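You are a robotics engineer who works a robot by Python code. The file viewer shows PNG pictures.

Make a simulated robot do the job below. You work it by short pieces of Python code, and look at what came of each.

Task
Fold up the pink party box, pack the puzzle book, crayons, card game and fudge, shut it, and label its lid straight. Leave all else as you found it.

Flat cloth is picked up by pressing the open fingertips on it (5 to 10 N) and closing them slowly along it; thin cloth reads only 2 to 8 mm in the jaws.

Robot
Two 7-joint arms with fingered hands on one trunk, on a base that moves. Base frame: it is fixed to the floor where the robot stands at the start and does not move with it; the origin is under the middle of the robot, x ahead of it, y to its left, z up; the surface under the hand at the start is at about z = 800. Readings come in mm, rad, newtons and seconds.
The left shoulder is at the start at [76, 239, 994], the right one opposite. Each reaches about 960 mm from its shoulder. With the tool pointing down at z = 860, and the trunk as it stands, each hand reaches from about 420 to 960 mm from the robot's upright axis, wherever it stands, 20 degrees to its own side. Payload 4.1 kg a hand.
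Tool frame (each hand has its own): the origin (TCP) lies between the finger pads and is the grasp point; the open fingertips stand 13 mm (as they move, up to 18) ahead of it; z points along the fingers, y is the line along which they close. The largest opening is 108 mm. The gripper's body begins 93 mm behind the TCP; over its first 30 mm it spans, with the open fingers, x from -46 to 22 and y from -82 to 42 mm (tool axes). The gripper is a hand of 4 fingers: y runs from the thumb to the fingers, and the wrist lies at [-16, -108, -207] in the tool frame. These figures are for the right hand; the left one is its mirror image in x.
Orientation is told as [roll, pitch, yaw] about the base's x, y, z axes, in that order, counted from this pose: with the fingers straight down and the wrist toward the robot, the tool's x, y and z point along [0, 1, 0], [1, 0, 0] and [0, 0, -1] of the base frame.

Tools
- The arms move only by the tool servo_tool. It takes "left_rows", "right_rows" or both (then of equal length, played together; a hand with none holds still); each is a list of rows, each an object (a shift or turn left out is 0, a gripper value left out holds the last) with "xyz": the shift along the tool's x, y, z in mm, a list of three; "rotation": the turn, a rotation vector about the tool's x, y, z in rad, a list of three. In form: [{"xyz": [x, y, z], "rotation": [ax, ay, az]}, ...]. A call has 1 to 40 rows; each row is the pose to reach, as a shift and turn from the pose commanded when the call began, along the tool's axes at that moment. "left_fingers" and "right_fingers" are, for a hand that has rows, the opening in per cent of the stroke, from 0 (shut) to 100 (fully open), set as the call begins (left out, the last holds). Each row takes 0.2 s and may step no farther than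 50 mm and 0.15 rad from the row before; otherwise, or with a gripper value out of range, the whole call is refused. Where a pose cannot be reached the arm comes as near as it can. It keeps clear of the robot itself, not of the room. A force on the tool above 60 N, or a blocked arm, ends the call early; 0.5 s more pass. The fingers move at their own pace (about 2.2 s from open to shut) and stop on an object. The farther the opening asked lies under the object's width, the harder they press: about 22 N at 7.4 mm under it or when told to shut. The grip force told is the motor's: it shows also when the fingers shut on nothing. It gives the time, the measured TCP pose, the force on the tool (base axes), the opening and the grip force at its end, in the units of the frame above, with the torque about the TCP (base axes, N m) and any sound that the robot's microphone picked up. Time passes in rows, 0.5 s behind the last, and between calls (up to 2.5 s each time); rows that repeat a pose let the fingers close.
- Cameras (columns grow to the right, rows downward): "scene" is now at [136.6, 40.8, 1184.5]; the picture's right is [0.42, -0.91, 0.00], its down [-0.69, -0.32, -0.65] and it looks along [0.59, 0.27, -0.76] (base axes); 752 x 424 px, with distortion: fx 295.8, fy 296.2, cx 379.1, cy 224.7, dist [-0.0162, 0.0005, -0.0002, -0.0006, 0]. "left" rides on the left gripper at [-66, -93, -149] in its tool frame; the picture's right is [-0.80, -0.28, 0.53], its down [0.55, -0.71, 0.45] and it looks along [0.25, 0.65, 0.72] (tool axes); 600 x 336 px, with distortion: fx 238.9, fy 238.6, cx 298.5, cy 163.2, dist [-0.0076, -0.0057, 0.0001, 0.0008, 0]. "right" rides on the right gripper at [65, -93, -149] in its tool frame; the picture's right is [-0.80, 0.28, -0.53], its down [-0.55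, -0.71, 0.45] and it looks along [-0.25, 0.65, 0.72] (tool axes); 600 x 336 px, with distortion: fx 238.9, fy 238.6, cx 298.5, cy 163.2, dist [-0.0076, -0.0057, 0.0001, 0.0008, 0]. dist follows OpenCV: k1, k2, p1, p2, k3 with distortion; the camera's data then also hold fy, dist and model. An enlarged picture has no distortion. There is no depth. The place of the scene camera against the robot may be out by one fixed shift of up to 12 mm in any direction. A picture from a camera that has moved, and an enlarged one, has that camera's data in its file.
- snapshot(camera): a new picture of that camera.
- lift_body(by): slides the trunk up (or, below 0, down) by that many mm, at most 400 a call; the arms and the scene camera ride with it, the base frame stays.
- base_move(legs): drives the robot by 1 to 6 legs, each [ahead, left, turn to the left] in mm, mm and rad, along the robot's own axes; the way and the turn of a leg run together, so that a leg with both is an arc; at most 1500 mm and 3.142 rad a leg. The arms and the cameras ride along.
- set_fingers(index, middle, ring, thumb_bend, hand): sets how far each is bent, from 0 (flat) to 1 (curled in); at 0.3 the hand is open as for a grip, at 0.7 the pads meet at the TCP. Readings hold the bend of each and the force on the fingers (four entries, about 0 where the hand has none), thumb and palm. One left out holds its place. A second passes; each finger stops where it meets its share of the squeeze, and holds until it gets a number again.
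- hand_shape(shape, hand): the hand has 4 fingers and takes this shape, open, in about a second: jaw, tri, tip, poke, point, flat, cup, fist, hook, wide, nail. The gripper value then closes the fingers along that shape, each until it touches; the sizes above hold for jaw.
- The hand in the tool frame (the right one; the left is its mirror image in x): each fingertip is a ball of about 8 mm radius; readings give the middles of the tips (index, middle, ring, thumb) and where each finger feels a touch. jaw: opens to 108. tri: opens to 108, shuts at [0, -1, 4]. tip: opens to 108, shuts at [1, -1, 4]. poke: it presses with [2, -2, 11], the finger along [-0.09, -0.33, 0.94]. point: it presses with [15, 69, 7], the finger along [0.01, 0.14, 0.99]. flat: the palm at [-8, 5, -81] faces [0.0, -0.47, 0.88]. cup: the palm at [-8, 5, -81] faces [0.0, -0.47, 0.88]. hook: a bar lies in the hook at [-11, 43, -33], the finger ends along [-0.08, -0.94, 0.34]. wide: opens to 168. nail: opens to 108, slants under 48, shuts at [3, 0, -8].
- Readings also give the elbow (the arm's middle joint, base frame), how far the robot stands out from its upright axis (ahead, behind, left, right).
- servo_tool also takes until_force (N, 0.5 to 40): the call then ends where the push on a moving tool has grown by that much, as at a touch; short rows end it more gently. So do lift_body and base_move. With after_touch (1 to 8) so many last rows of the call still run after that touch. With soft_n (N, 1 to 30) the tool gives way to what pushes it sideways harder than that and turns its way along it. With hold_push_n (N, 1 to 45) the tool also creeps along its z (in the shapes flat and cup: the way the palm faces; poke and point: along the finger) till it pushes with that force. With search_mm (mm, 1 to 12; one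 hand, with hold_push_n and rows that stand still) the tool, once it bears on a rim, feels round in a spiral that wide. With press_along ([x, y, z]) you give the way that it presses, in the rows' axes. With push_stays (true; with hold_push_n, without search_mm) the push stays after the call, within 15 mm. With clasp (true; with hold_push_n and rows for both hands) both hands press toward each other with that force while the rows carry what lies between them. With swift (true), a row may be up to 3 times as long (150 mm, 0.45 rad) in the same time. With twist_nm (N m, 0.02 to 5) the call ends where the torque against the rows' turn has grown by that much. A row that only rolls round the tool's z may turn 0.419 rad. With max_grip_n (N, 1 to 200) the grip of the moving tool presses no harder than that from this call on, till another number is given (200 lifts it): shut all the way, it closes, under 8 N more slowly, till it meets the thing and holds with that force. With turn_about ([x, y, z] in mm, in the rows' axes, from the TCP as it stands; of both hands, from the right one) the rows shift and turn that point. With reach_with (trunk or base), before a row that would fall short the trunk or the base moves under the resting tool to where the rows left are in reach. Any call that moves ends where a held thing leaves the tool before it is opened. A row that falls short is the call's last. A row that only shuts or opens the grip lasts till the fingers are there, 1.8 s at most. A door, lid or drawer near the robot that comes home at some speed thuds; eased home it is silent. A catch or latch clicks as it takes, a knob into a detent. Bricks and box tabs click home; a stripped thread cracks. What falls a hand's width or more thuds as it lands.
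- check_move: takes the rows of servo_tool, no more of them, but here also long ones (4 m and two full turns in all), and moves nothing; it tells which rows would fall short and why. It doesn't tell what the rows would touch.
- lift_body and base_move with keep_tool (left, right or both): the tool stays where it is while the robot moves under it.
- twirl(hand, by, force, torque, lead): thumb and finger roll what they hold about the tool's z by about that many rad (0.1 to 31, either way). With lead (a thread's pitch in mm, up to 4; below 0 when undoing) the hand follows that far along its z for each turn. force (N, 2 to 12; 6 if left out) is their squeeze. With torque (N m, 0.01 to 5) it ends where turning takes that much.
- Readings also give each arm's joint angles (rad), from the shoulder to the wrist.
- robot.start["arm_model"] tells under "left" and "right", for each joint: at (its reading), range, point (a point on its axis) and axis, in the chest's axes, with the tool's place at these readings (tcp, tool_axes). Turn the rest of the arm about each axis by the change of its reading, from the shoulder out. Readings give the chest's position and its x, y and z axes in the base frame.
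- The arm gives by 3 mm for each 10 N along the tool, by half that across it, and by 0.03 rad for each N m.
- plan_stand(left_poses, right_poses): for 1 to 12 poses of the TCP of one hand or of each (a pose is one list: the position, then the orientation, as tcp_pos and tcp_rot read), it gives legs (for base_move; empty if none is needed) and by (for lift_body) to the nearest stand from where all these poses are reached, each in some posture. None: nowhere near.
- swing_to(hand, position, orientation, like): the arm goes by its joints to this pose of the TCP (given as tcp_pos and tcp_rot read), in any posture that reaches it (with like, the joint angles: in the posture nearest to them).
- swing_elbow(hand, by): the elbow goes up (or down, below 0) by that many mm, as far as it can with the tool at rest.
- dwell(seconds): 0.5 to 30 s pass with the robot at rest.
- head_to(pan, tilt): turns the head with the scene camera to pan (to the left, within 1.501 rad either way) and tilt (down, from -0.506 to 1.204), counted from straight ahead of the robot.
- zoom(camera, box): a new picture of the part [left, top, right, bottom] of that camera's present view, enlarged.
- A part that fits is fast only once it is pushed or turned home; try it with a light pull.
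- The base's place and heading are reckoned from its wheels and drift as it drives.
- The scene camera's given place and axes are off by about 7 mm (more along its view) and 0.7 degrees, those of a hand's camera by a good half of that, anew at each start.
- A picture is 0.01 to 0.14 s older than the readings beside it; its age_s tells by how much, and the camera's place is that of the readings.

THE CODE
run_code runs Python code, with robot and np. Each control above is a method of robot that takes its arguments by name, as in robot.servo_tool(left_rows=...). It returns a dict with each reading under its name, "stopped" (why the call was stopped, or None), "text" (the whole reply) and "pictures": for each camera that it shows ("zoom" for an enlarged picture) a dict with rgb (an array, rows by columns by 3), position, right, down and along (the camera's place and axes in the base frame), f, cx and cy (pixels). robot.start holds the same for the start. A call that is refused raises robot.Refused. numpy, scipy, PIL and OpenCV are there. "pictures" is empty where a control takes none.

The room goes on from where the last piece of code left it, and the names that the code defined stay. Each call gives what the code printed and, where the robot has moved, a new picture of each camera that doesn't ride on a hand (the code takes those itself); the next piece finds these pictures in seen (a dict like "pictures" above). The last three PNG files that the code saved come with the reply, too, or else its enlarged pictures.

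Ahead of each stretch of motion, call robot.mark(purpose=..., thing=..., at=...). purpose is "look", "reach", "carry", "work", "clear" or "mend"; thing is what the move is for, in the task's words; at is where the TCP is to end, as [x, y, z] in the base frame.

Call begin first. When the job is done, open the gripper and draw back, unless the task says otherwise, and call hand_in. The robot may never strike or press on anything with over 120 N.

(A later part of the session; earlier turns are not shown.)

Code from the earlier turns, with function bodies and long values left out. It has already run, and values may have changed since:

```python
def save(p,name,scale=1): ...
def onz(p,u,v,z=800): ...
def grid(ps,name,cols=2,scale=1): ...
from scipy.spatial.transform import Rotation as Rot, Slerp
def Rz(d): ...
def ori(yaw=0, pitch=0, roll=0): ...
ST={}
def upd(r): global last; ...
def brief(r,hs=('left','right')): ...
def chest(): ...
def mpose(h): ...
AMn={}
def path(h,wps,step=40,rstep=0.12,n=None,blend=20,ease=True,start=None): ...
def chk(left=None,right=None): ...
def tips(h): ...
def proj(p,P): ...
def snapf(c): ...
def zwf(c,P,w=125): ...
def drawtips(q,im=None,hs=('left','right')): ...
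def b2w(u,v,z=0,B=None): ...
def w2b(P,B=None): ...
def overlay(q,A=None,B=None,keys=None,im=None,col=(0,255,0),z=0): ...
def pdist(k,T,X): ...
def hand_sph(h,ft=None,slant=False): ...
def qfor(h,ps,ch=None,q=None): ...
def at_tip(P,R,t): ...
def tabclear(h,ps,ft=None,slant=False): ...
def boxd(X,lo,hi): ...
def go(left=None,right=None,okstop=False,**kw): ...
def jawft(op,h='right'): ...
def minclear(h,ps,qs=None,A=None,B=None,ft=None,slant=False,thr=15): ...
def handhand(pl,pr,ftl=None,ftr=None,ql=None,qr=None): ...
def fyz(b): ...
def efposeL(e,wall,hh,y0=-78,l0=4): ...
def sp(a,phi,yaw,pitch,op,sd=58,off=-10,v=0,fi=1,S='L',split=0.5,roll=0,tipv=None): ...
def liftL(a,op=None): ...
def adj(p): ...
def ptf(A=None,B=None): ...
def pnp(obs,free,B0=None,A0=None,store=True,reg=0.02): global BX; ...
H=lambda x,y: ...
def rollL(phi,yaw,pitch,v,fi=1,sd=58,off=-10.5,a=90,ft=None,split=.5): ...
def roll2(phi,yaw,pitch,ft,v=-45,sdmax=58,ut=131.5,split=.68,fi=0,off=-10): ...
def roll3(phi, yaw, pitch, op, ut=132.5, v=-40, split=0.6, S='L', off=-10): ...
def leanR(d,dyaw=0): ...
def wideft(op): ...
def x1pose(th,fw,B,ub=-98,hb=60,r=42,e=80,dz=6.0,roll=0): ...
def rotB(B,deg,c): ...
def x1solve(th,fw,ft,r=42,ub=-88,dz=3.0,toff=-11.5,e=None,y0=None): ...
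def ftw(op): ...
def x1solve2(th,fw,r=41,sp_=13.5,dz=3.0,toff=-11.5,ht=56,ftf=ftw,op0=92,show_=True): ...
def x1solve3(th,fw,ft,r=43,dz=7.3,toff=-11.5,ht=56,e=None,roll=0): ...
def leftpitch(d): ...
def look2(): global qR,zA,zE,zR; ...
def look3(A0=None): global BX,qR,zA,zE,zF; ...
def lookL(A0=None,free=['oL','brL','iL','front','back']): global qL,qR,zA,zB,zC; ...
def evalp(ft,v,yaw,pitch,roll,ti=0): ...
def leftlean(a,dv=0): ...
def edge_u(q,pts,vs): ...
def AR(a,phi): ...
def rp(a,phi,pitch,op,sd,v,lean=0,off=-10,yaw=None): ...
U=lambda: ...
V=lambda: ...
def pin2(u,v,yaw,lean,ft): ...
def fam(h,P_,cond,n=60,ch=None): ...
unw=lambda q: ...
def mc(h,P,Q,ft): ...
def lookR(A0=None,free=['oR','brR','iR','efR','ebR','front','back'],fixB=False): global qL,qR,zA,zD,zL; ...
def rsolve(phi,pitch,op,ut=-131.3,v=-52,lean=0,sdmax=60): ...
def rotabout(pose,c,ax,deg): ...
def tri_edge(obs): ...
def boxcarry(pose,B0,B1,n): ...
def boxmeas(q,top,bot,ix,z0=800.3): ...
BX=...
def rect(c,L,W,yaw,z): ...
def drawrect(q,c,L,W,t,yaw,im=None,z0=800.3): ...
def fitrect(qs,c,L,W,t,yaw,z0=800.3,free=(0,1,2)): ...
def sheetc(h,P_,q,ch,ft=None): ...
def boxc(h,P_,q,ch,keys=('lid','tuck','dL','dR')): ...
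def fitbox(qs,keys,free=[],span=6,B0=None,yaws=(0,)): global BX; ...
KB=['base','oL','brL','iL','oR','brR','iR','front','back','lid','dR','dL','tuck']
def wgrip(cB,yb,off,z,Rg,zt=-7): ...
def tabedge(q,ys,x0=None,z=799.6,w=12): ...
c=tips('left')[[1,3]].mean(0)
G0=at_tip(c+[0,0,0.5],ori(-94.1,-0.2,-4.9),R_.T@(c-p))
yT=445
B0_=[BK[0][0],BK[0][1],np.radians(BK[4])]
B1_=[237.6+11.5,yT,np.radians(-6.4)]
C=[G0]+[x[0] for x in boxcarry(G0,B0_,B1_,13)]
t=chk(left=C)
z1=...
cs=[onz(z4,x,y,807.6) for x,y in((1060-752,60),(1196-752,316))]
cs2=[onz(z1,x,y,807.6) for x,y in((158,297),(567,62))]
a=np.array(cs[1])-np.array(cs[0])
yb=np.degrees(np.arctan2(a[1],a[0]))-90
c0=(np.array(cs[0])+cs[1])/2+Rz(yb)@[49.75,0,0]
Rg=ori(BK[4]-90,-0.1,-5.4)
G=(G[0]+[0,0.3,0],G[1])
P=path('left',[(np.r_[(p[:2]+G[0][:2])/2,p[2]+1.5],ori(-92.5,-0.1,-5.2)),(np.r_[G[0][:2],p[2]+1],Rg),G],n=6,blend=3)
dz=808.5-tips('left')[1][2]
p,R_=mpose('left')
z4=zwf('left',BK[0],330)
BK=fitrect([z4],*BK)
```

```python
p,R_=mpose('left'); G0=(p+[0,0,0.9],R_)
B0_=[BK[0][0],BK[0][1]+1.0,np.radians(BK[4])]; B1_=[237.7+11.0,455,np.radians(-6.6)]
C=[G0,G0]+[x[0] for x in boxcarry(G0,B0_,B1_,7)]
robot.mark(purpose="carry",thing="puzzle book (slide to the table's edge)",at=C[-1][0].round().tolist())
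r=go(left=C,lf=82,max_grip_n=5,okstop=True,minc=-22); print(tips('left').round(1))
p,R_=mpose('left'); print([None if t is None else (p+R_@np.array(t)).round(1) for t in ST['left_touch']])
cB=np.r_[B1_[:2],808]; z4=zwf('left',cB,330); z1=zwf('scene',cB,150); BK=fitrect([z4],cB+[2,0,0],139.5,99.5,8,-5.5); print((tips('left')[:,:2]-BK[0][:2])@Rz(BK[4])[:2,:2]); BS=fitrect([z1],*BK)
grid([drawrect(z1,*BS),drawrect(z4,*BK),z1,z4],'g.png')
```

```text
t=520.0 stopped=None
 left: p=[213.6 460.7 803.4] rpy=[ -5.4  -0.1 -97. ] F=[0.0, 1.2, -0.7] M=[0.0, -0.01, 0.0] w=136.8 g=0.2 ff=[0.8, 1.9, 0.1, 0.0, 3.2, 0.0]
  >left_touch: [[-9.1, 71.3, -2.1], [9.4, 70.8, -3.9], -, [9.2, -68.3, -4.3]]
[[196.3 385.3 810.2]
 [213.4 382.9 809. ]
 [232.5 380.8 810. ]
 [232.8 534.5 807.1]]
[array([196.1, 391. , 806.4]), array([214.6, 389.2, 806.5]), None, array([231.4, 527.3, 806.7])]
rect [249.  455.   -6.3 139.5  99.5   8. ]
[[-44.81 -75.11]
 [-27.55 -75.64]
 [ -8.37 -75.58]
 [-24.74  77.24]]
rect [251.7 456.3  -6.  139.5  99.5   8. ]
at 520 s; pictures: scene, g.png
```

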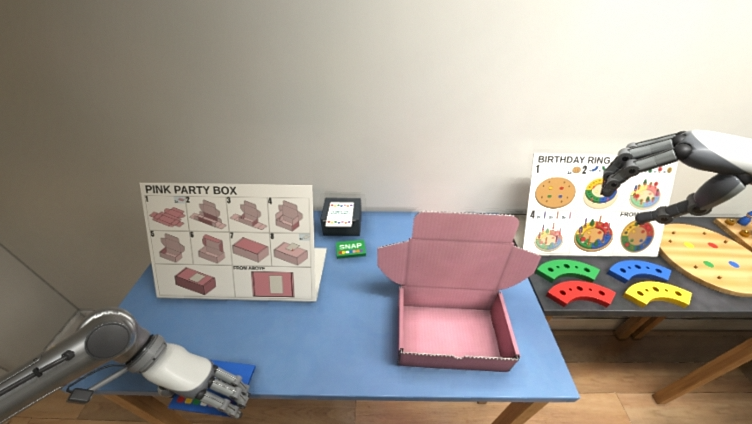

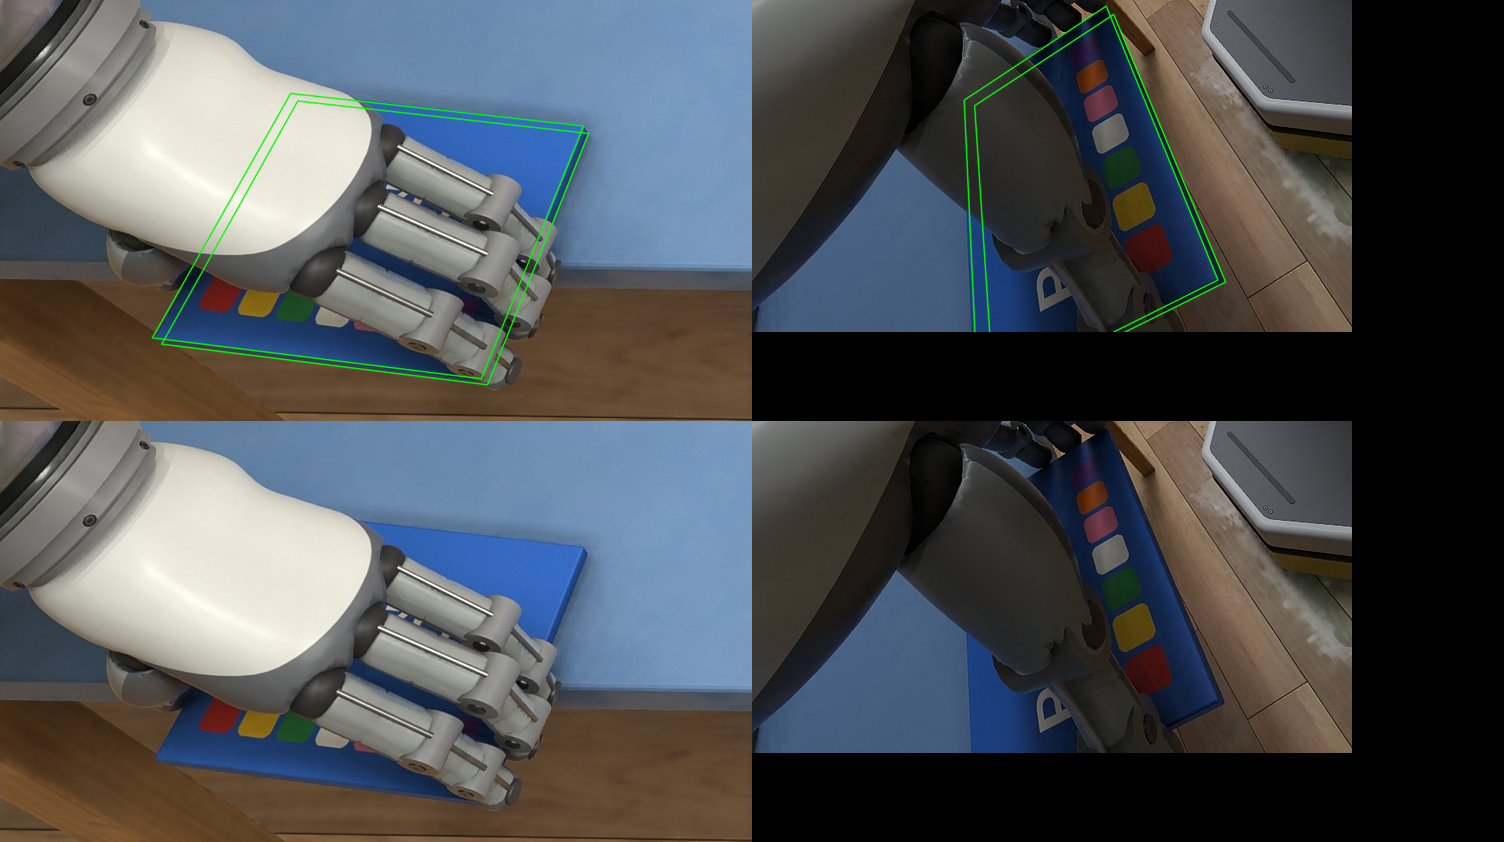

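```python
p,R_=mpose('left'); c=tips('left')[[1,3]].mean(0)
G=at_tip(c+[-1.0,-0.6,-4.0],ori(-96.6,0.5,-5.6),R_.T@(c-p))
robot.mark(purpose="work",thing="puzzle book (grip)",at=G[0].round().tolist())
r=go(left=[(p,R_),(p,R_),(p,R_),((p+G[0])/2,G[1]),G,G],lf=86,max_grip_n=200,okstop=True,minc=-22); print(tips('left').round(1))
tz=tips('left')[:,2]
if max(ST['left_finger forces'])<2.5 and 803<tz.min() and tz.max()<811:
    p,R_=mpose('left'); dz=807.0-tz.mean(); print(dz)
    r=go(left=[(p+[0,0,dz],R_)]*8,lf=0,max_grip_n=14,okstop=True,minc=-22); print(tips('left').round(1))
    p,R_=mpose('left'); print([None if t is None else (p+R_@np.array(t)).round(1) for t in ST['left_touch']])
z4=zwf('left',cB,330); z1=zwf('scene',tips('left')[1],60); z3=zwf('left',tips('left')[1],90); z2=zwf('scene',tips('left')[3],60)
grid([z1,z2,z3,drawrect(z4,*BK)],'g.png')
```

```text
t=521.6 stopped=None
 left: p=[212.2 460.7 801.1] rpy=[ -5.5   0.5 -96.5] F=[0.8, 1.0, 1.4] M=[0.01, 0.0, 0.03] w=145.7 g=0.1 ff=[0.0, 0.0, 0.0, 0.0, 0.3, 0.0]
[[195.3 382.7 810.4]
 [213.  379.7 807.6]
 [231.9 377.4 809.5]
 [231.6 539.3 809. ]]
-2.111804386036397
t=523.7 stopped=None
 left: p=[212.  460.6 800.8] rpy=[ -5.3   0.6 -96.5] F=[-1.2, -1.2, 4.1] M=[0.24, -0.07, -0.03] w=141.4 g=13.6 ff=[5.1, 3.7, 2.3, 0.0, 11.2, 0.1]
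  >left_mean force: [-0.97, 0.14, 2.93]
  >left_touch: [[-8.7, 69.6, -4.3], [10.0, 70.4, -4.1], [28.6, 71.1, -8.2], [9.0, -69.7, -7.7]]
  >right_mean force: [-0.14, -0.16, -0.05]
[[195.2 386.5 805.9]
 [212.2 384.6 803.5]
 [229.8 382.  805.6]
 [231.3 536.9 805.4]]
[array([195.9, 392.3, 805.1]), array([214.3, 389.5, 803.2]), array([233. , 386.6, 805.6]), array([229.5, 528.7, 808.4])]
at 524 s; pictures: scene, g.png
```

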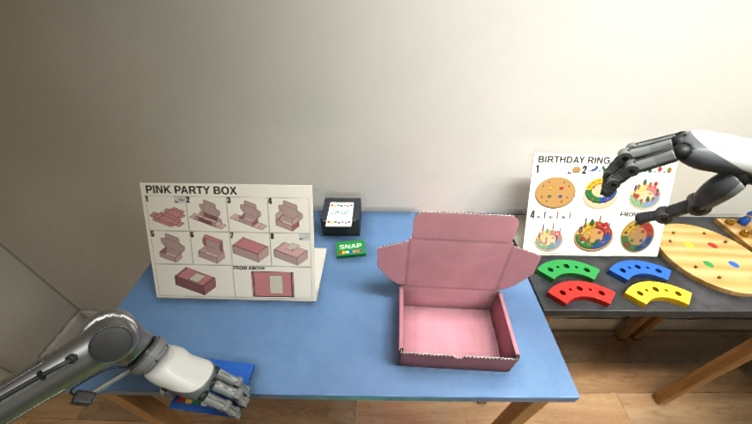

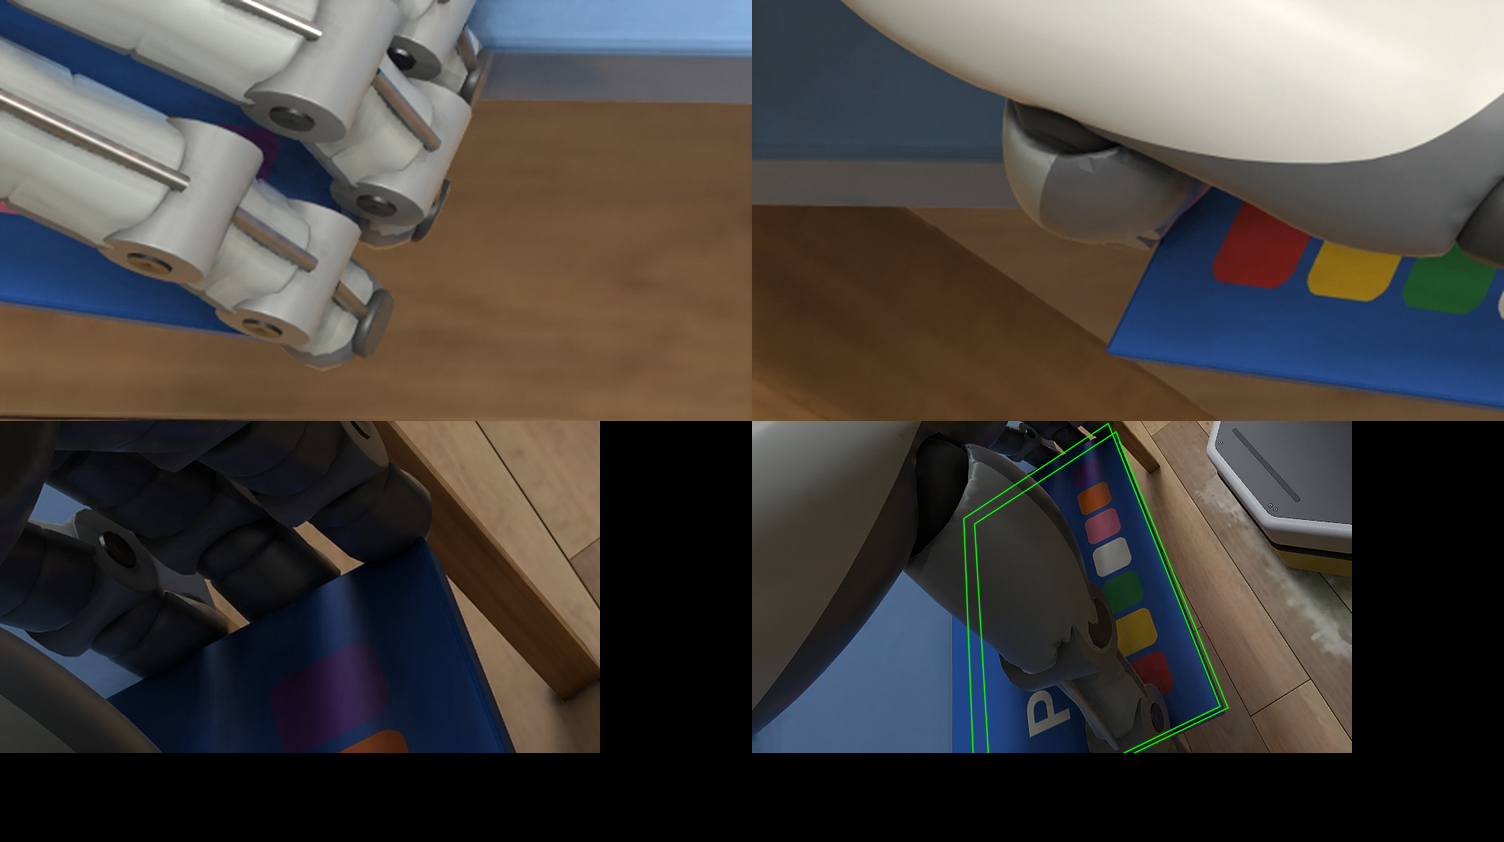

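```python
zH=zwf('left',b2w(0,0,100),150); BXs=BX.copy()
fitbox([zH],['base','oL','brL','front','lid','dR','dL','tuck'],[],span=6); save(overlay(zH,z=1.5),'t.png',1.5); BXh=BX.copy(); print(BXs,BXh)
BX=np.array([362.8,-57.0,np.radians(-3.3)])
p,R_=mpose('left'); bc=R_.T@(np.r_[249.0,456.0,804]-p); print(bc)
Rp=Rz(np.degrees(BX[2])+6.3)@R_; PLC=at_tip(b2w(1,7,4+6.5),Rp,bc); print(PLC[0],[w2b(PLC[0]+Rp@np.array(f)).round() for f in ST['left_fingertips']])
P1=path('left',[(p+[0,0,16],R_),(p+[45,-35,30],R_),(p+[85,-110,48],R_)],step=22,blend=8)
P2=path('left',[(np.array([322,175,912.]),Rp),(PLC[0]+[0,0,100],Rp),(PLC[0]+[0,0,14],Rp)],step=36,blend=22,start=P1[-1])
o=qfor('left',P1+P2); print(len(P1),len(P2),o[-1][0].round(2),min(k[3] for k in o),max(k[1] for k in o))
minclear('left',P1+P2+[PLC],qs=[k[0] for k in o+o[-1:]],thr=30); qr=np.array(ST['right_joint angles']); print(min(handhand(a,mpose('right'),None,None,k[0],qr) for a,k in zip(P1+P2,o)))
T=ptf(); bk=np.array([R_.T@(x-p) for z in(799,808) for x in np.vstack([rect([249,456],139.5,99.5,-6.3,z),rect([249,456],70,99.5,-6.3,z),rect([249,456],139.5,40,-6.3,z)])])
print(min(pdist(k,T,a+bk@R.T).min() for a,R in P2 for k in('oL','brL','brR','front','back','lid','dL')))
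chk(left=P1+P2)
```

```text
B [364.38 -63.67] -3.02 {} gain 1.065
[365.28 -56.53  -0.06] [364.38 -63.67  -0.05]
[36.83  0.36 -6.62]
[332.66 -53.75 810.8 ] [array([-74., -39.,  12.]), array([-74., -22.,  10.]), array([-75.,  -4.,  12.]), array([ 79., -19.,  12.])]
9 17 [ 0.72  0.16 -1.01  1.69  0.99 -1.25 -0.29] 0.2839579707668536 2.976296180419053e-05
   left [(1.7, 'base', 'middle_tip', 26), (3.4, 'base', 'thumb_tip', 26), (3.8, 'base', 'ring_tip', 26), (4.1, 'base', 'index_tip', 26), (4.7, 'table', 'middle_tip', 26), (6.4, 'table', 'thumb_tip', 26), (6.8, 'table', 'ring_tip', 26), (7.1, 'table', 'index_tip', 26), (17.4, 'base', 'middle', 26), (19.4, 'iL', 'thumb', 25)]
(233.9, 'fore', 'index_tip')
20.27117793654189
every row is in reach
left fingertips at the last pose, as now bent (base frame): [[322.0, -129.0, 827.0], [340.0, -130.0, 824.0], [358.0, -132.0, 826.0], [350.0, 23.0, 826.0]]
at 524 s; pictures: scene, t.png
```

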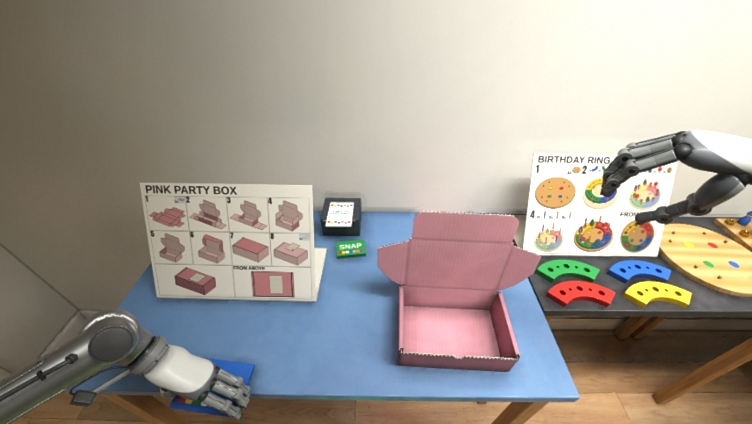

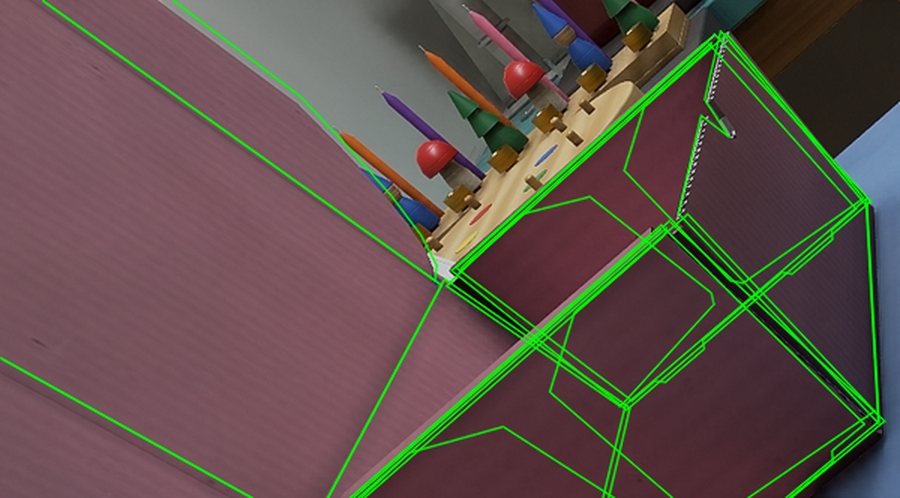

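```python
BX[1]=-58.5; PLC=at_tip(b2w(1,7,4+6.5),Rp,bc)
t0_=[None if t is None else np.array(t) for t in ST['left_touch']]
robot.mark(purpose="carry",thing="puzzle book",at=PLC[0].round().tolist())
r=go(left=P1,okstop=True,minc=-22); f=np.array(ST['left_fingertips']); tc=ST['left_touch']
dzs=[None if t is None else round(t[2]-k[2],1) for t,k in zip(tc,f)]; print(dzs,ST['left_width'])
if r['stopped'] is None and all(d is not None and d<2.6 for d in dzs):
    P2=path('left',[(np.array([322,175,914.]),Rp),(PLC[0]+[0,0,102],Rp),(PLC[0]+[0,0,12],Rp)],step=36,blend=22)
    r=go(left=P2,okstop=True,minc=-22)
    if r['stopped'] is None:
        r=go(left=[(PLC[0]+[0,0,z],Rp) for z in(8,5,2,-1,-4)],until_force=2,okstop=True,minc=-22); print([w2b(t).round(1) for t in tips('left')])
zA=zwf('scene',mpose('left')[0],200); qL=snapf('left'); grid([zA,qL],'g.png')
```

```text
t=525.0 stopped=stopped in row 5 (left hand): the held thing left the tool; the commanded pose is now the measured one
 left: p=[239.9 439.6 823.9] rpy=[ -5.3   0.4 -96.6] F=[0.4, 0.9, 0.2] M=[0.02, -0.02, 0.04] w=115.6 g=0.1 ff=[0.0, 0.0, 0.0, 0.0, 0.0, 0.1]
[np.float64(-2.6), np.float64(-6.1), np.float64(-4.5), np.float64(-10.4)] 115.6
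at 527 s; pictures: scene, g.png
```

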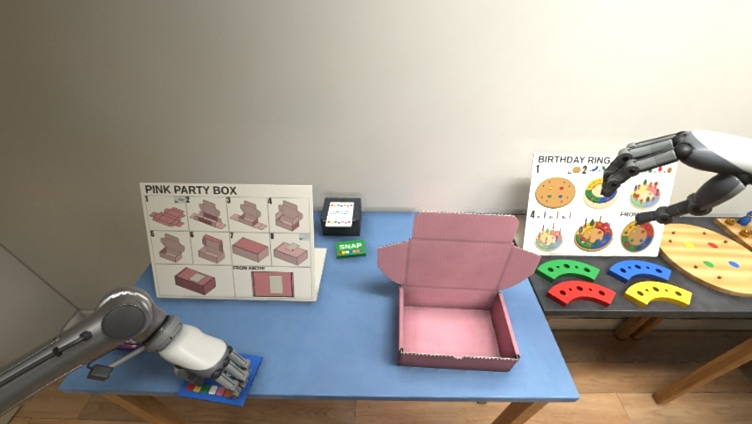

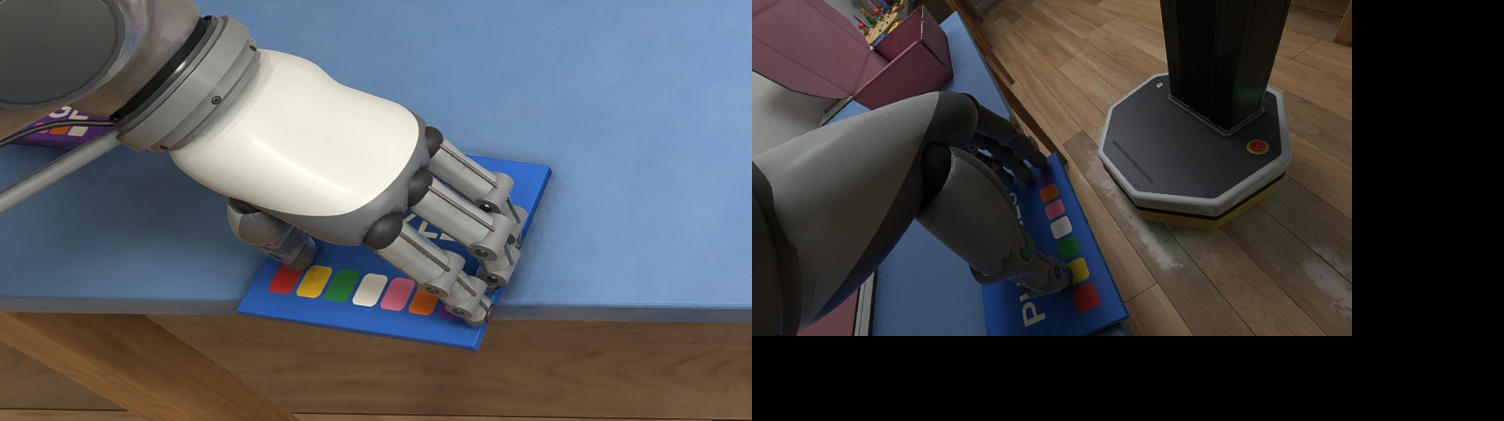

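```python
for k in('left_touch',): ST[k]=None
cs2=[onz(zA,x,y,807.6) for x,y in((237,311),(478,348),(551,168))]; print(np.round(cs2,1))
a=np.array(cs2[0])-np.array(cs2[1]); yb=np.degrees(np.arctan2(a[1],a[0]))-90; c0=(np.array(cs2[0])+cs2[2])/2
z1=zwf('scene',c0,160); BS=fitrect([z1],c0,139.5,99.5,8,yb); z4=zwf('left',c0+[-20,0,0],330); BK=fitrect([z4],BS[0]-[2.7,1.3,0],139.5,99.5,8,BS[4])
grid([drawrect(z1,*BS),drawrect(z4,*BK)],'g.png')
for b in(-30,-15,0,15):
    e=BK[0]+Rz(BK[4])@[-49.75,b,0]; print(b,e.round(1),'overhang',round(237.3+0.0115*(e[1]-430)-e[0],1))
for pt in(-45,-55,-65):
    Rg=ori(BK[4],pt); G=(BK[0]+Rz(BK[4])@[-33,-10,-4],Rg); PRE=(G[0]-Rg[:,2]*50+[-15,0,-10],Rg)
    p,R_=mpose('left'); P=path('left',[(p+[-10,0,45],R_),(np.array([190,430,880.]),ori(-45,-30)),PRE,G],n=16); o=qfor('left',P); print(pt,o[-1][0].round(2),round(min(k[3] for k in o),2),max(k[1] for k in o),o[-1][2].round()); chk(left=P)
```

```text
[[232.5 522.  807.6]
 [214.  381.8 807.6]
 [312.  370.4 807.6]]
rect [272.9 447.4  -7.4 139.5  99.5   8. ]
rect [270.6 446.1  -7.2 139.5  99.5   8. ]
-30 [217.5 422.6 808.3] overhang 19.8
-15 [219.3 437.5 808.3] overhang 18.1
0 [221.2 452.4 808.3] overhang 16.3
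15 [223.1 467.2 808.3] overhang 14.6
-45 [-0.73  0.26  0.02  2.25  1.26 -0.2  -0.99] 0.06 0.0017324714202726604 [-308.  425.  968.]
every row is in reach
left fingertips at the last pose, as now bent (base frame): [[248.0, 430.0, 806.0], [247.0, 448.0, 803.0], [248.0, 466.0, 808.0], [230.0, 440.0, 790.0]]
-55 [-0.69  0.09  0.27  2.12  2.06 -0.5  -1.76] 0.07 0.0014960332516767362 [-294.  371.  949.]
every row is in reach
left fingertips at the last pose, as now bent (base frame): [[247.0, 430.0, 808.0], [247.0, 448.0, 804.0], [247.0, 466.0, 809.0], [232.0, 440.0, 789.0]]
-65 [-0.63 -0.03  0.41  1.96  2.29 -0.78 -2.02] 0.07 0.0016000373606718011 [-267.  333.  931.]
every row is in reach
left fingertips at the last pose, as now bent (base frame): [[246.0, 430.0, 810.0], [246.0, 448.0, 805.0], [246.0, 466.0, 810.0], [235.0, 440.0, 788.0]]
at 529 s; pictures: scene, g.png
```

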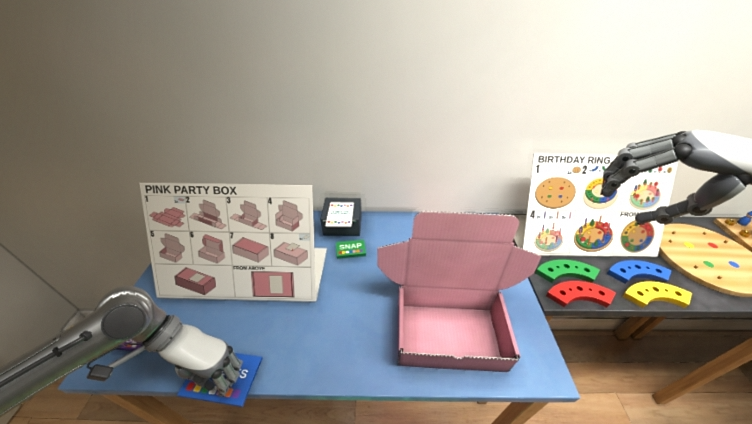

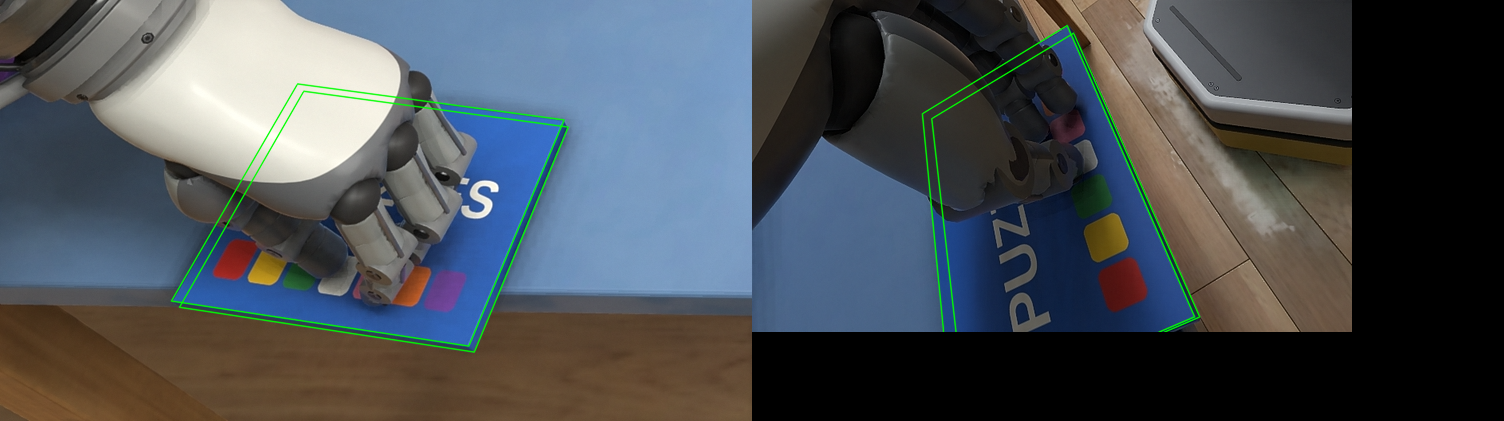

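```python
c0,cR=chest(); yb=BK[4]; ex=Rz(yb)[:,0]; ey=Rz(yb)[:,1]
def bookplan(BK,pull=17,pt=-55):
    yb=BK[4]; ex=Rz(yb)[:,0]; ey=Rz(yb)[:,1]; c=np.r_[BK[0][:2],0]
    Rs=ori(yb,0,-4); S=at_tip(c+ex*(49.75+7.5+4)+[0,0,809.6],Rs,np.array([9.5,61.5,4.2]))
    S2=(S[0]-ex*(pull+4),Rs); e=c-ex*(49.75+pull)
    Rg=ori(yb,pt); G=at_tip(e+ex*(20)+[0,0,803.6],Rg,np.array([4,0,3.3]))
    return S,S2,G
S,S2,G=bookplan(BK)
for lf in(80,110,140):
    ch=(c0+[0,0,lf],cR); p,R_=mpose('left'); st=(p+[0,0,lf],R_)
    PB=(b2w(0,15,80),ori(-3,-25)); PB2=(b2w(0,0,25),ori(-3,0))
    P=path('left',[(S[0]+[0,0,25],S[1]),S,S2,(G[0]+[-10,0,10],ori(yb,-35)),G,(G[0]+[40,-20,130],ori(yb,-30)),(b2w(200,-10,190),ori(-3,-25)),(PB[0]+[0,0,110],PB[1]),PB,PB2],start=st,step=25); o=qfor('left',P,ch=ch)
    i=int(np.argmin([k[3] for k in o])); print(lf,len(P),i,o[i][0].round(2),round(o[i][3],2),max(k[1] for k in o),P[i][0].round(),o[-1][0].round(2))
print(AMn['left']['lo'],AMn['left']['hi'])
```

```text
80 67 44 [-0.32 -0.37 -0.58  2.18 -0.63 -0.96  0.11] 0.0 0.0003763027802454958 [356. 165. 989.] [ 0.16 -0.37 -0.8   1.31 -0.62 -1.26  0.89]
110 67 43 [-0.4  -0.37 -0.51  2.16 -0.53 -0.84  0.03] 0.0 0.0008077257053752864 [349. 185. 985.] [ 0.16 -0.37 -0.78  1.22 -0.65 -1.17  0.93]
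140 67 42 [-0.45 -0.37 -0.43  2.14 -0.41 -0.73 -0.07] 0.0 0.0005457212546540902 [341. 207. 980.] [ 0.16 -0.37 -0.77  1.13 -0.68 -1.09  0.99]
[-1.15 -0.4  -2.57  0.03 -2.86 -2.01 -3.  ] [2.97 2.57 2.57 2.51 2.86 2.01 3.  ]
at 529 s; pictures: none, as the robot has not moved
```

```python
robot.mark(purpose="mend",thing="puzzle book (pull it further over the edge)",at=S[0].round().tolist())
r=upd(robot.lift_body(by=110)); r=upd(robot.hand_shape(shape='jaw',hand='left')); brief(r)
z4=zwf('left',BK[0],250); BK=fitrect([z4],*BK); S,S2,G=bookplan(BK)
P=path('left',[(S[0]+[3,0,45],S[1]),(S[0]+[1,0,9],S[1])],step=25,rstep=0.13,blend=15); t=chk(left=P+[S,S2])
if 'every row' in t:
    r=go(left=P,lf=100,max_grip_n=200); print(tips('left').round(1),ST['left_joint angles'])
    z4=zwf('left',BK[0],330); BK=fitrect([z4],*BK); print((tips('left')[:,:2]-BK[0][:2])@Rz(BK[4])[:2,:2]); qL=snapf('left'); print(tabedge(qL,[300,340,530]))
    grid([drawrect(z4,*BK),qL],'g.png')
```

```text
t=531.7 stopped=None
 left: p=[240.7 437.  932.1] rpy=[ -5.4   0.5 -96.5] F=[1.4, 0.2, 0.5] M=[0.03, 0.03, 0.02] w=104.2 g=0.1 ff=[0.1, 0.1, 0.1, 0.0, 0.0, 0.0]
 right: p=[ 353.8 -243.6 1324.6] rpy=[ -0.3 -28.3  55.1] F=[-0.3, 0.1, -0.7] M=[0.0, 0.01, 0.01] w=49.0 g=0.1 ff=[0.1, 0.0, 0.1, 0.0, 0.0, 0.0]
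rect [271.5 446.7  -7.3 139.5  99.5   8. ]
every row is in reach
left fingertips at the last pose, as now bent (base frame): [[307.0, 425.0, 810.0], [307.0, 444.0, 808.0], [311.0, 462.0, 811.0], [194.0, 456.0, 811.0]]
t=535.3 stopped=None
 left: p=[271.  437.8 824.9] rpy=[-3.8  0.3 -7.6] F=[-0.4, -0.1, 0.0] M=[0.0, -0.01, -0.04] w=105.6 g=0.1 ff=[0.0, 0.0, 0.0, 0.0, 0.0, 0.0]
[[328.8 420.5 820.9]
 [333.6 439.  819.8]
 [336.2 456.7 822.8]
 [211.4 452.1 822.9]] [-0.354, 0.482, -0.236, 2.096, 0.295, -0.972, 0.239]
rect [270.6 447.9  -7.1 139.5  99.5   8. ]
[[ 61.17 -19.96]
 [ 63.61  -1.02]
 [ 64.06  16.92]
 [-59.29  -3.12]]
[(300, 227.4, 199), (340, 237.3, 155), (530, 238.0, 29)]
at 535 s; pictures: scene, g.png
```

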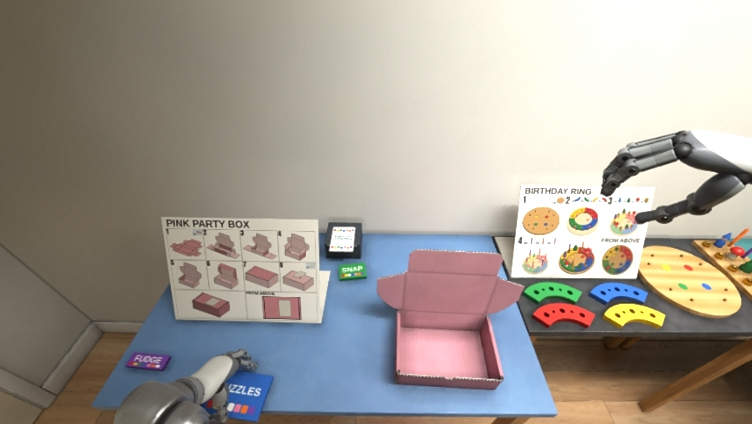

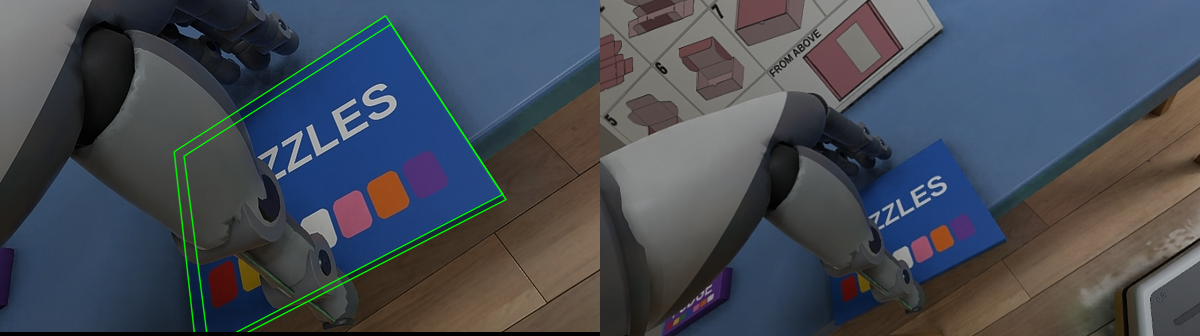

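```python
p,R_=mpose('left'); ex=Rz(BK[4])[:,0]; dz=np.array([0,0,809.6-tips('left')[1][2]])
a=p-ex*1.5+dz; b=p-ex*23.5+dz
P=[(p-ex*1.2+dz*.5,R_),(a,R_)]+[(a+(b-a)*t,R_) for t in(.15,.4,.68,.9,1)]+[(b+ex*1+[0,0,5],R_),(b+[0,0,16],ori(BK[4],-5,-3)),(b-ex*8+[0,0,27],ori(BK[4],-12,-2))]
robot.mark(purpose="work",thing="puzzle book (pull it further over the edge)",at=b.round().tolist())
r=go(left=P,minc=-5)
z4=zwf('left',BK[0]-ex*18,300); BK=fitrect([z4],BK[0]-ex*18,*BK[1:]); z1=zwf('scene',BK[0],140)
grid([drawrect(z4,*BK),z1],'g.png')
e=BK[0]+Rz(BK[4])@[-49.75,0,0]; print(e,'overhang',237.3+0.0115*(e[1]-430)-e[0])
```

```text
t=538.5 stopped=None
 left: p=[238.7 444.1 841. ] rpy=[ -1.8 -12.   -6.9] F=[0.2, 0.4, 0.1] M=[0.01, -0.01, 0.01] w=105.6 g=0.0 ff=[0.0, 0.1, 0.1, 0.0, 0.1, 0.0]
rect [253.5 452.1 -10.5 139.5  99.5   8. ]
[204.59 461.2  808.3 ] overhang 33.064578857663435
at 539 s; pictures: scene, g.png
```

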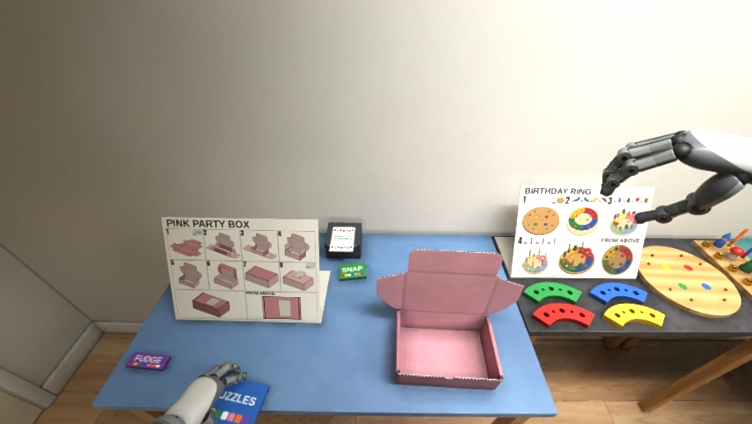

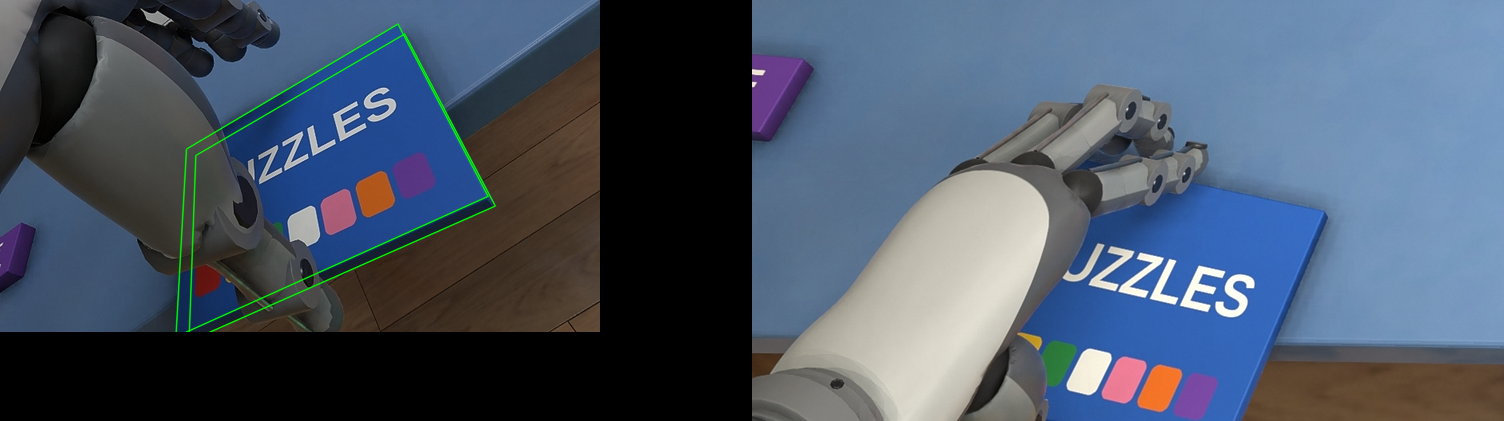

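```python
yb=BK[4]; ex=Rz(yb)[:,0]; e=np.r_[e[:2],0]; F35=jawft(35,'left'); th=F35[3]*[0,1,1]+[4,0,0]
G=at_tip(e+ex*24+[0,0,803.6],ori(yb,-58),np.array([4,0,3.3]))
W1=at_tip(e-ex*15+[0,0,822],ori(yb,-28),th); W2=at_tip(e-ex*14+[0,0,785],ori(yb,-50),th)
P=path('left',[W1,W2,G],step=16,rstep=0.1,blend=8); print(len(P))
def bookd(P,ft):
    S_=hand_sph('left',ft); A_=np.array([s[0] for s in S_]); r_=np.array([s[1] for s in S_]); out=[]
    for p,R in P:
        L=(p+A_@R.T-np.r_[BK[0][:2],0])@Rz(BK[4]); out.append(round(float((boxd(L,[-49.75,-69.75,799.6],[49.75,69.75,807.6])-r_).min()),1))
    return out
print(bookd(P,F35),bookd(P,jawft(100,'left')),tabclear('left',P,F35),tabclear('left',P,jawft(100,'left')),tabclear('left',[G],jawft(10,'left')))
t=chk(left=P)
if 'every row' in t and min(bookd(P,F35))>3:
    robot.mark(purpose="reach",thing="puzzle book",at=G[0].round().tolist())
    r=go(left=P,lf=35,minc=-30); print(ST['left_joint angles'],((tips('left')-e)@Rz(yb)).round(1))
    z4=zwf('left',G[0],150); z1=zwf('scene',BK[0],140); grid([drawtips(z4,drawrect(z4,*BK),['left']),z1],'g.png')
```

```text
10
[13.9, 11.4, 10.7, 10.7, 6.7, 6.3, 7.7, 9.7, 7.3, 4.9] [23.2, 26.9, 32.1, 36.3, 35.4, 37.2, 38.4, 36.2, 37.6, 38.3] 16.944733467989817 38.550812581929044 5.9072057891173095
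every row is in reach
left fingertips at the last pose, as now bent (base frame): [[259.0, 438.0, 851.0], [264.0, 455.0, 855.0], [264.0, 474.0, 857.0], [198.0, 464.0, 752.0]]
t=540.9 stopped=None
 left: p=[225.8 452.8 804.1] rpy=[ -0.5 -58.2 -10.3] F=[1.0, 0.0, 0.0] M=[-0.01, 0.02, 0.0] w=36.3 g=0.0 ff=[0.1, 0.0, 0.0, 0.0, 0.0, 0.0]
[-0.541, 0.45, -0.377, 1.525, 0.335, 0.794, -0.044] [[ 40.2 -13.1 824.8]
 [ 40.6   5.2 823.7]
 [ 37.   24.1 826.5]
 [ 10.4  -2.8 780.4]]
at 541 s; pictures: scene, g.png
```

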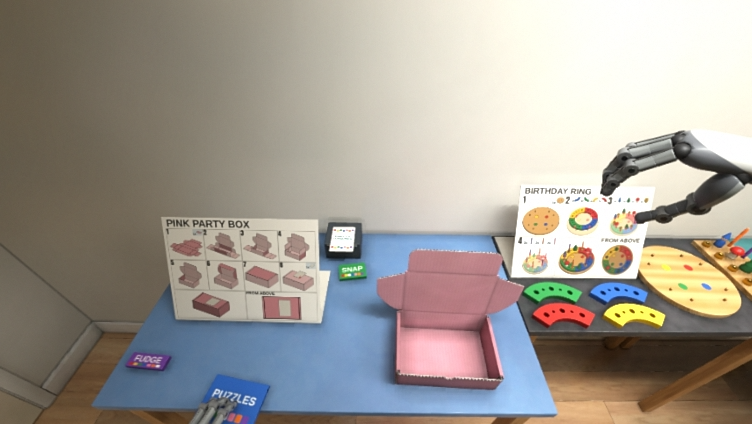

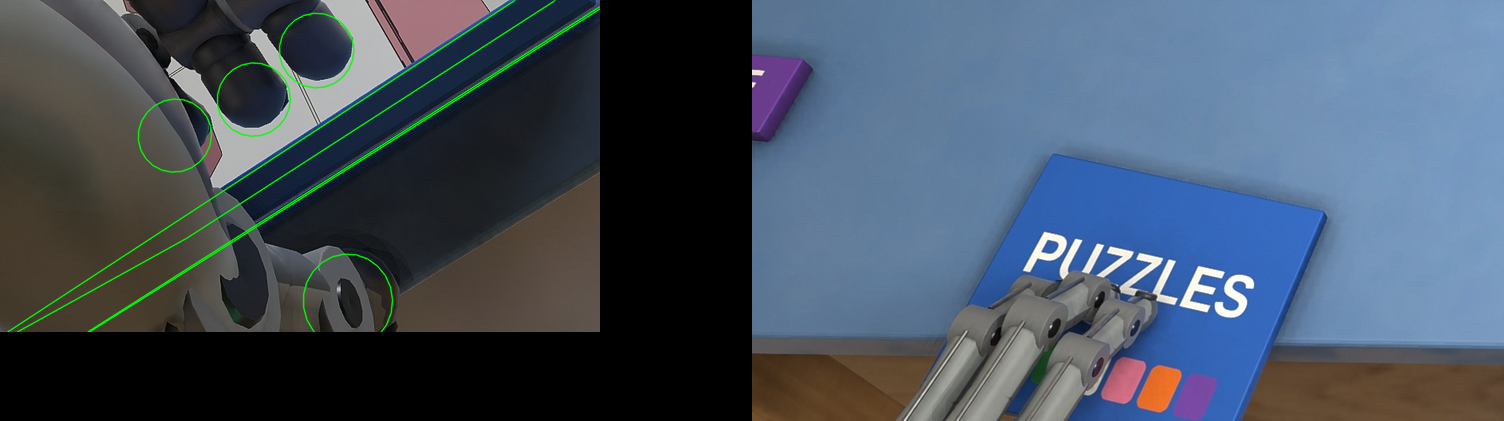

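```python
p,R_=mpose('left')
robot.mark(purpose="work",thing="puzzle book (grip)",at=p.round().tolist())
r=go(left=[(p+[0,0,1.0],R_)]*6,lf=0,max_grip_n=200,okstop=True,minc=-30); print(((tips('left')-e)@Rz(yb)).round(1))
if ST['left_finger_force']>4 and 5<ST['left_width']<20:
    robot.mark(purpose="carry",thing="puzzle book",at=b2w(0,15,80).round().tolist())
    p,R_=mpose('left')
    P=path('left',[(p+ex*3+[0,0,22],ori(yb,-55)),(p+ex*22+[0,0,55],ori(yb,-46)),(p+ex*50+[0,-15,95],ori(yb,-35))],step=16,blend=10)
    r=go(left=P,okstop=True,minc=-30); print(ST['left_fingertips'])
p,R_=mpose('left'); z4=zwf('left',p+R_@[0,0,25],300); z1=zwf('scene',p+R_@[0,0,25],140); grid([z4,z1],'g.png')
```

```text
t=542.6 stopped=None
 left: p=[225.3 452.1 808.6] rpy=[ -0.2 -59.  -10.7] F=[-0.1, 1.8, 6.3] M=[0.05, -0.54, -0.01] w=12.6 g=21.9 ff=[10.8, 9.6, 5.2, 0.0, 19.9, 0.0]
  >left_mean force: [-0.04, 0.35, 2.36]
  >left_touch: [[-9.2, 7.0, 6.1], [5.1, 9.7, 11.4], [29.2, 6.6, 4.9], [-0.9, -9.5, -8.3]]
  >right_mean force: [-0.09, 0.04, 0.07]
[[ 30.9 -13.9 815.6]
 [ 33.    4.1 817.3]
 [ 28.7  23.2 816.4]
 [ 17.2  -6.3 798.1]]
t=544.9 stopped=None
 left: p=[278.1 427.9 898.4] rpy=[ -0.5 -34.3 -10.3] F=[0.5, 0.0, -0.2] M=[0.01, 0.0, 0.0] w=7.2 g=21.8 ff=[10.4, 4.1, 3.2, 0.0, 18.0, 0.0]
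  >left_touch: [[-9.9, 3.6, 3.9], [9.7, 2.9, 4.2], [26.9, 0.7, -0.1], [-0.8, -5.0, 1.6]]
[[-10.1, 8.9, 3.2], [9.5, 8.4, 4.2], [27.4, 7.3, -0.4], [-1.0, -10.0, 1.1]]
at 545 s; pictures: scene, g.png
```

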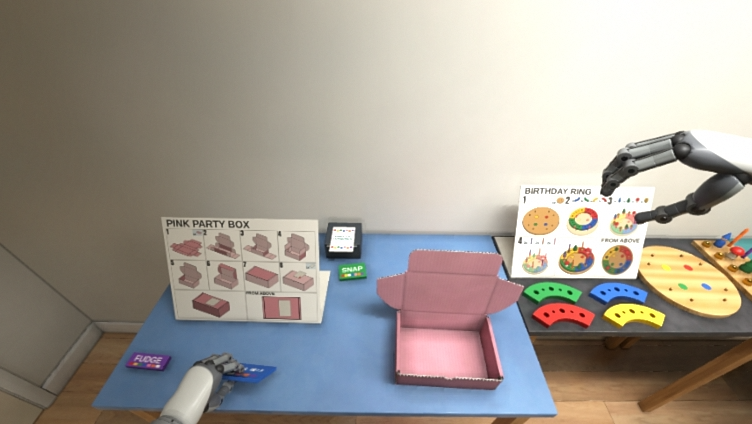

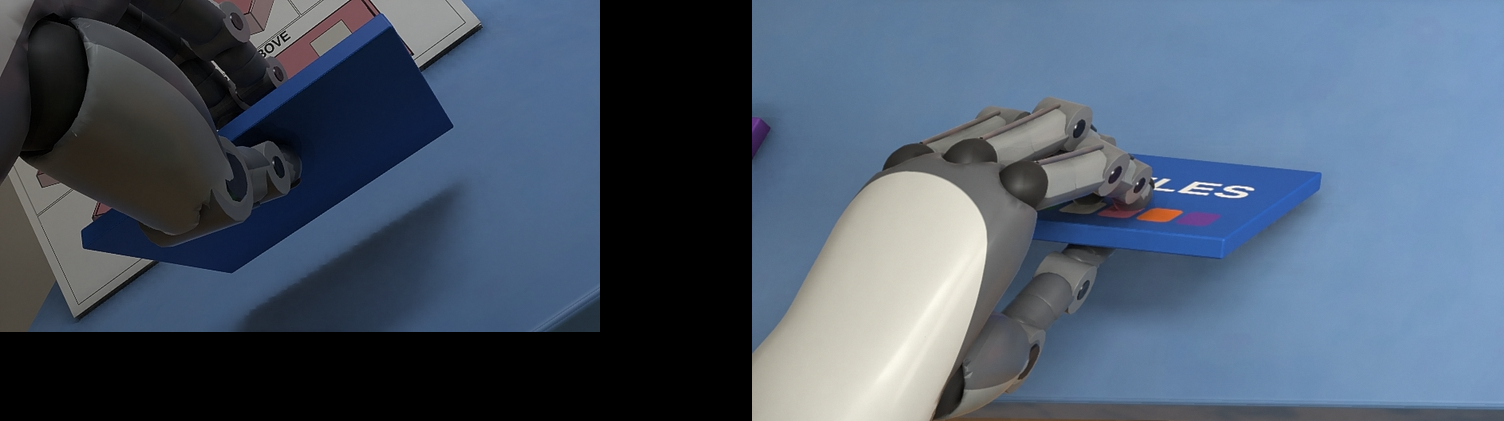

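```python
from scipy.optimize import least_squares
p,R_=mpose('left')
# book frame: a (near->far), b (left), n (up); corners
obs=[(z4,(-49.75,-69.75,-4),(393,24)),(z4,(-49.75,-69.75,4),(383,15)),(z4,(49.75,-69.75,-4),(453,127)),(z4,(49.75,69.75,-4),(232,272)),(z4,(-49.75,69.75,-4),(83,247)),(z4,(-49.75,69.75,4),(82,231)),(z1,(-49.75,-69.75,4),(472,239)),(z1,(49.75,-69.75,4),(569,172)),(z1,(-49.75,-69.75,-4),(470,257))]
R0=np.array([R_[:,2],R_[:,0],R_[:,1]]).T
def res(x):
    R=Rot.from_rotvec(x[3:]).as_matrix()@R0; c=p+R_@[0,0,30]+x[:3]
    return np.concatenate([(proj(q,c+R@np.array(X))[0]-uv)*(1 if q is z4 else .3) for q,X,uv in obs])
s=least_squares(res,np.zeros(6)); Rb=Rot.from_rotvec(s.x[3:]).as_matrix()@R0; cb=p+R_@[0,0,30]+s.x[:3]; print(s.fun.round(1))
Rbt=R_.T@Rb; cbt=R_.T@(cb-p); print(cbt.round(1),Rbt.round(3),np.degrees(np.arcsin(Rb[2])).round(1),'pinch in book',(Rb.T@(p+R_@[0,0,3]-cb)).round(1))
zA=zwf('scene',b2w(0,10,80),230); zB=zwf('scene',b2w(0,0,40),150); fitbox([zA,zB],KB,['lid'],span=6); save(overlay(zA,z=1.5),'t.png')
```

```text
[ 0.8  2.9 -1.6 -3.1 -0.4 -0.2 -0.7  0.9  1.2  1.4 -0.1 -2.   0.6  0.4  0.   0.2  0.3  1.4]
[ 7.1  1.5 28. ] [[ 0.06  0.99  0.07]
 [ 0.04 -0.08  1.  ]
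 [ 1.   -0.06 -0.05]] [-53.3  -0.2  36.7] pinch in book [-25.5  -5.5  -0.9]
B [365.48 -56.63] -3.55 {'lid': 1.1} gain 1.061
at 545 s; pictures: t.png
```

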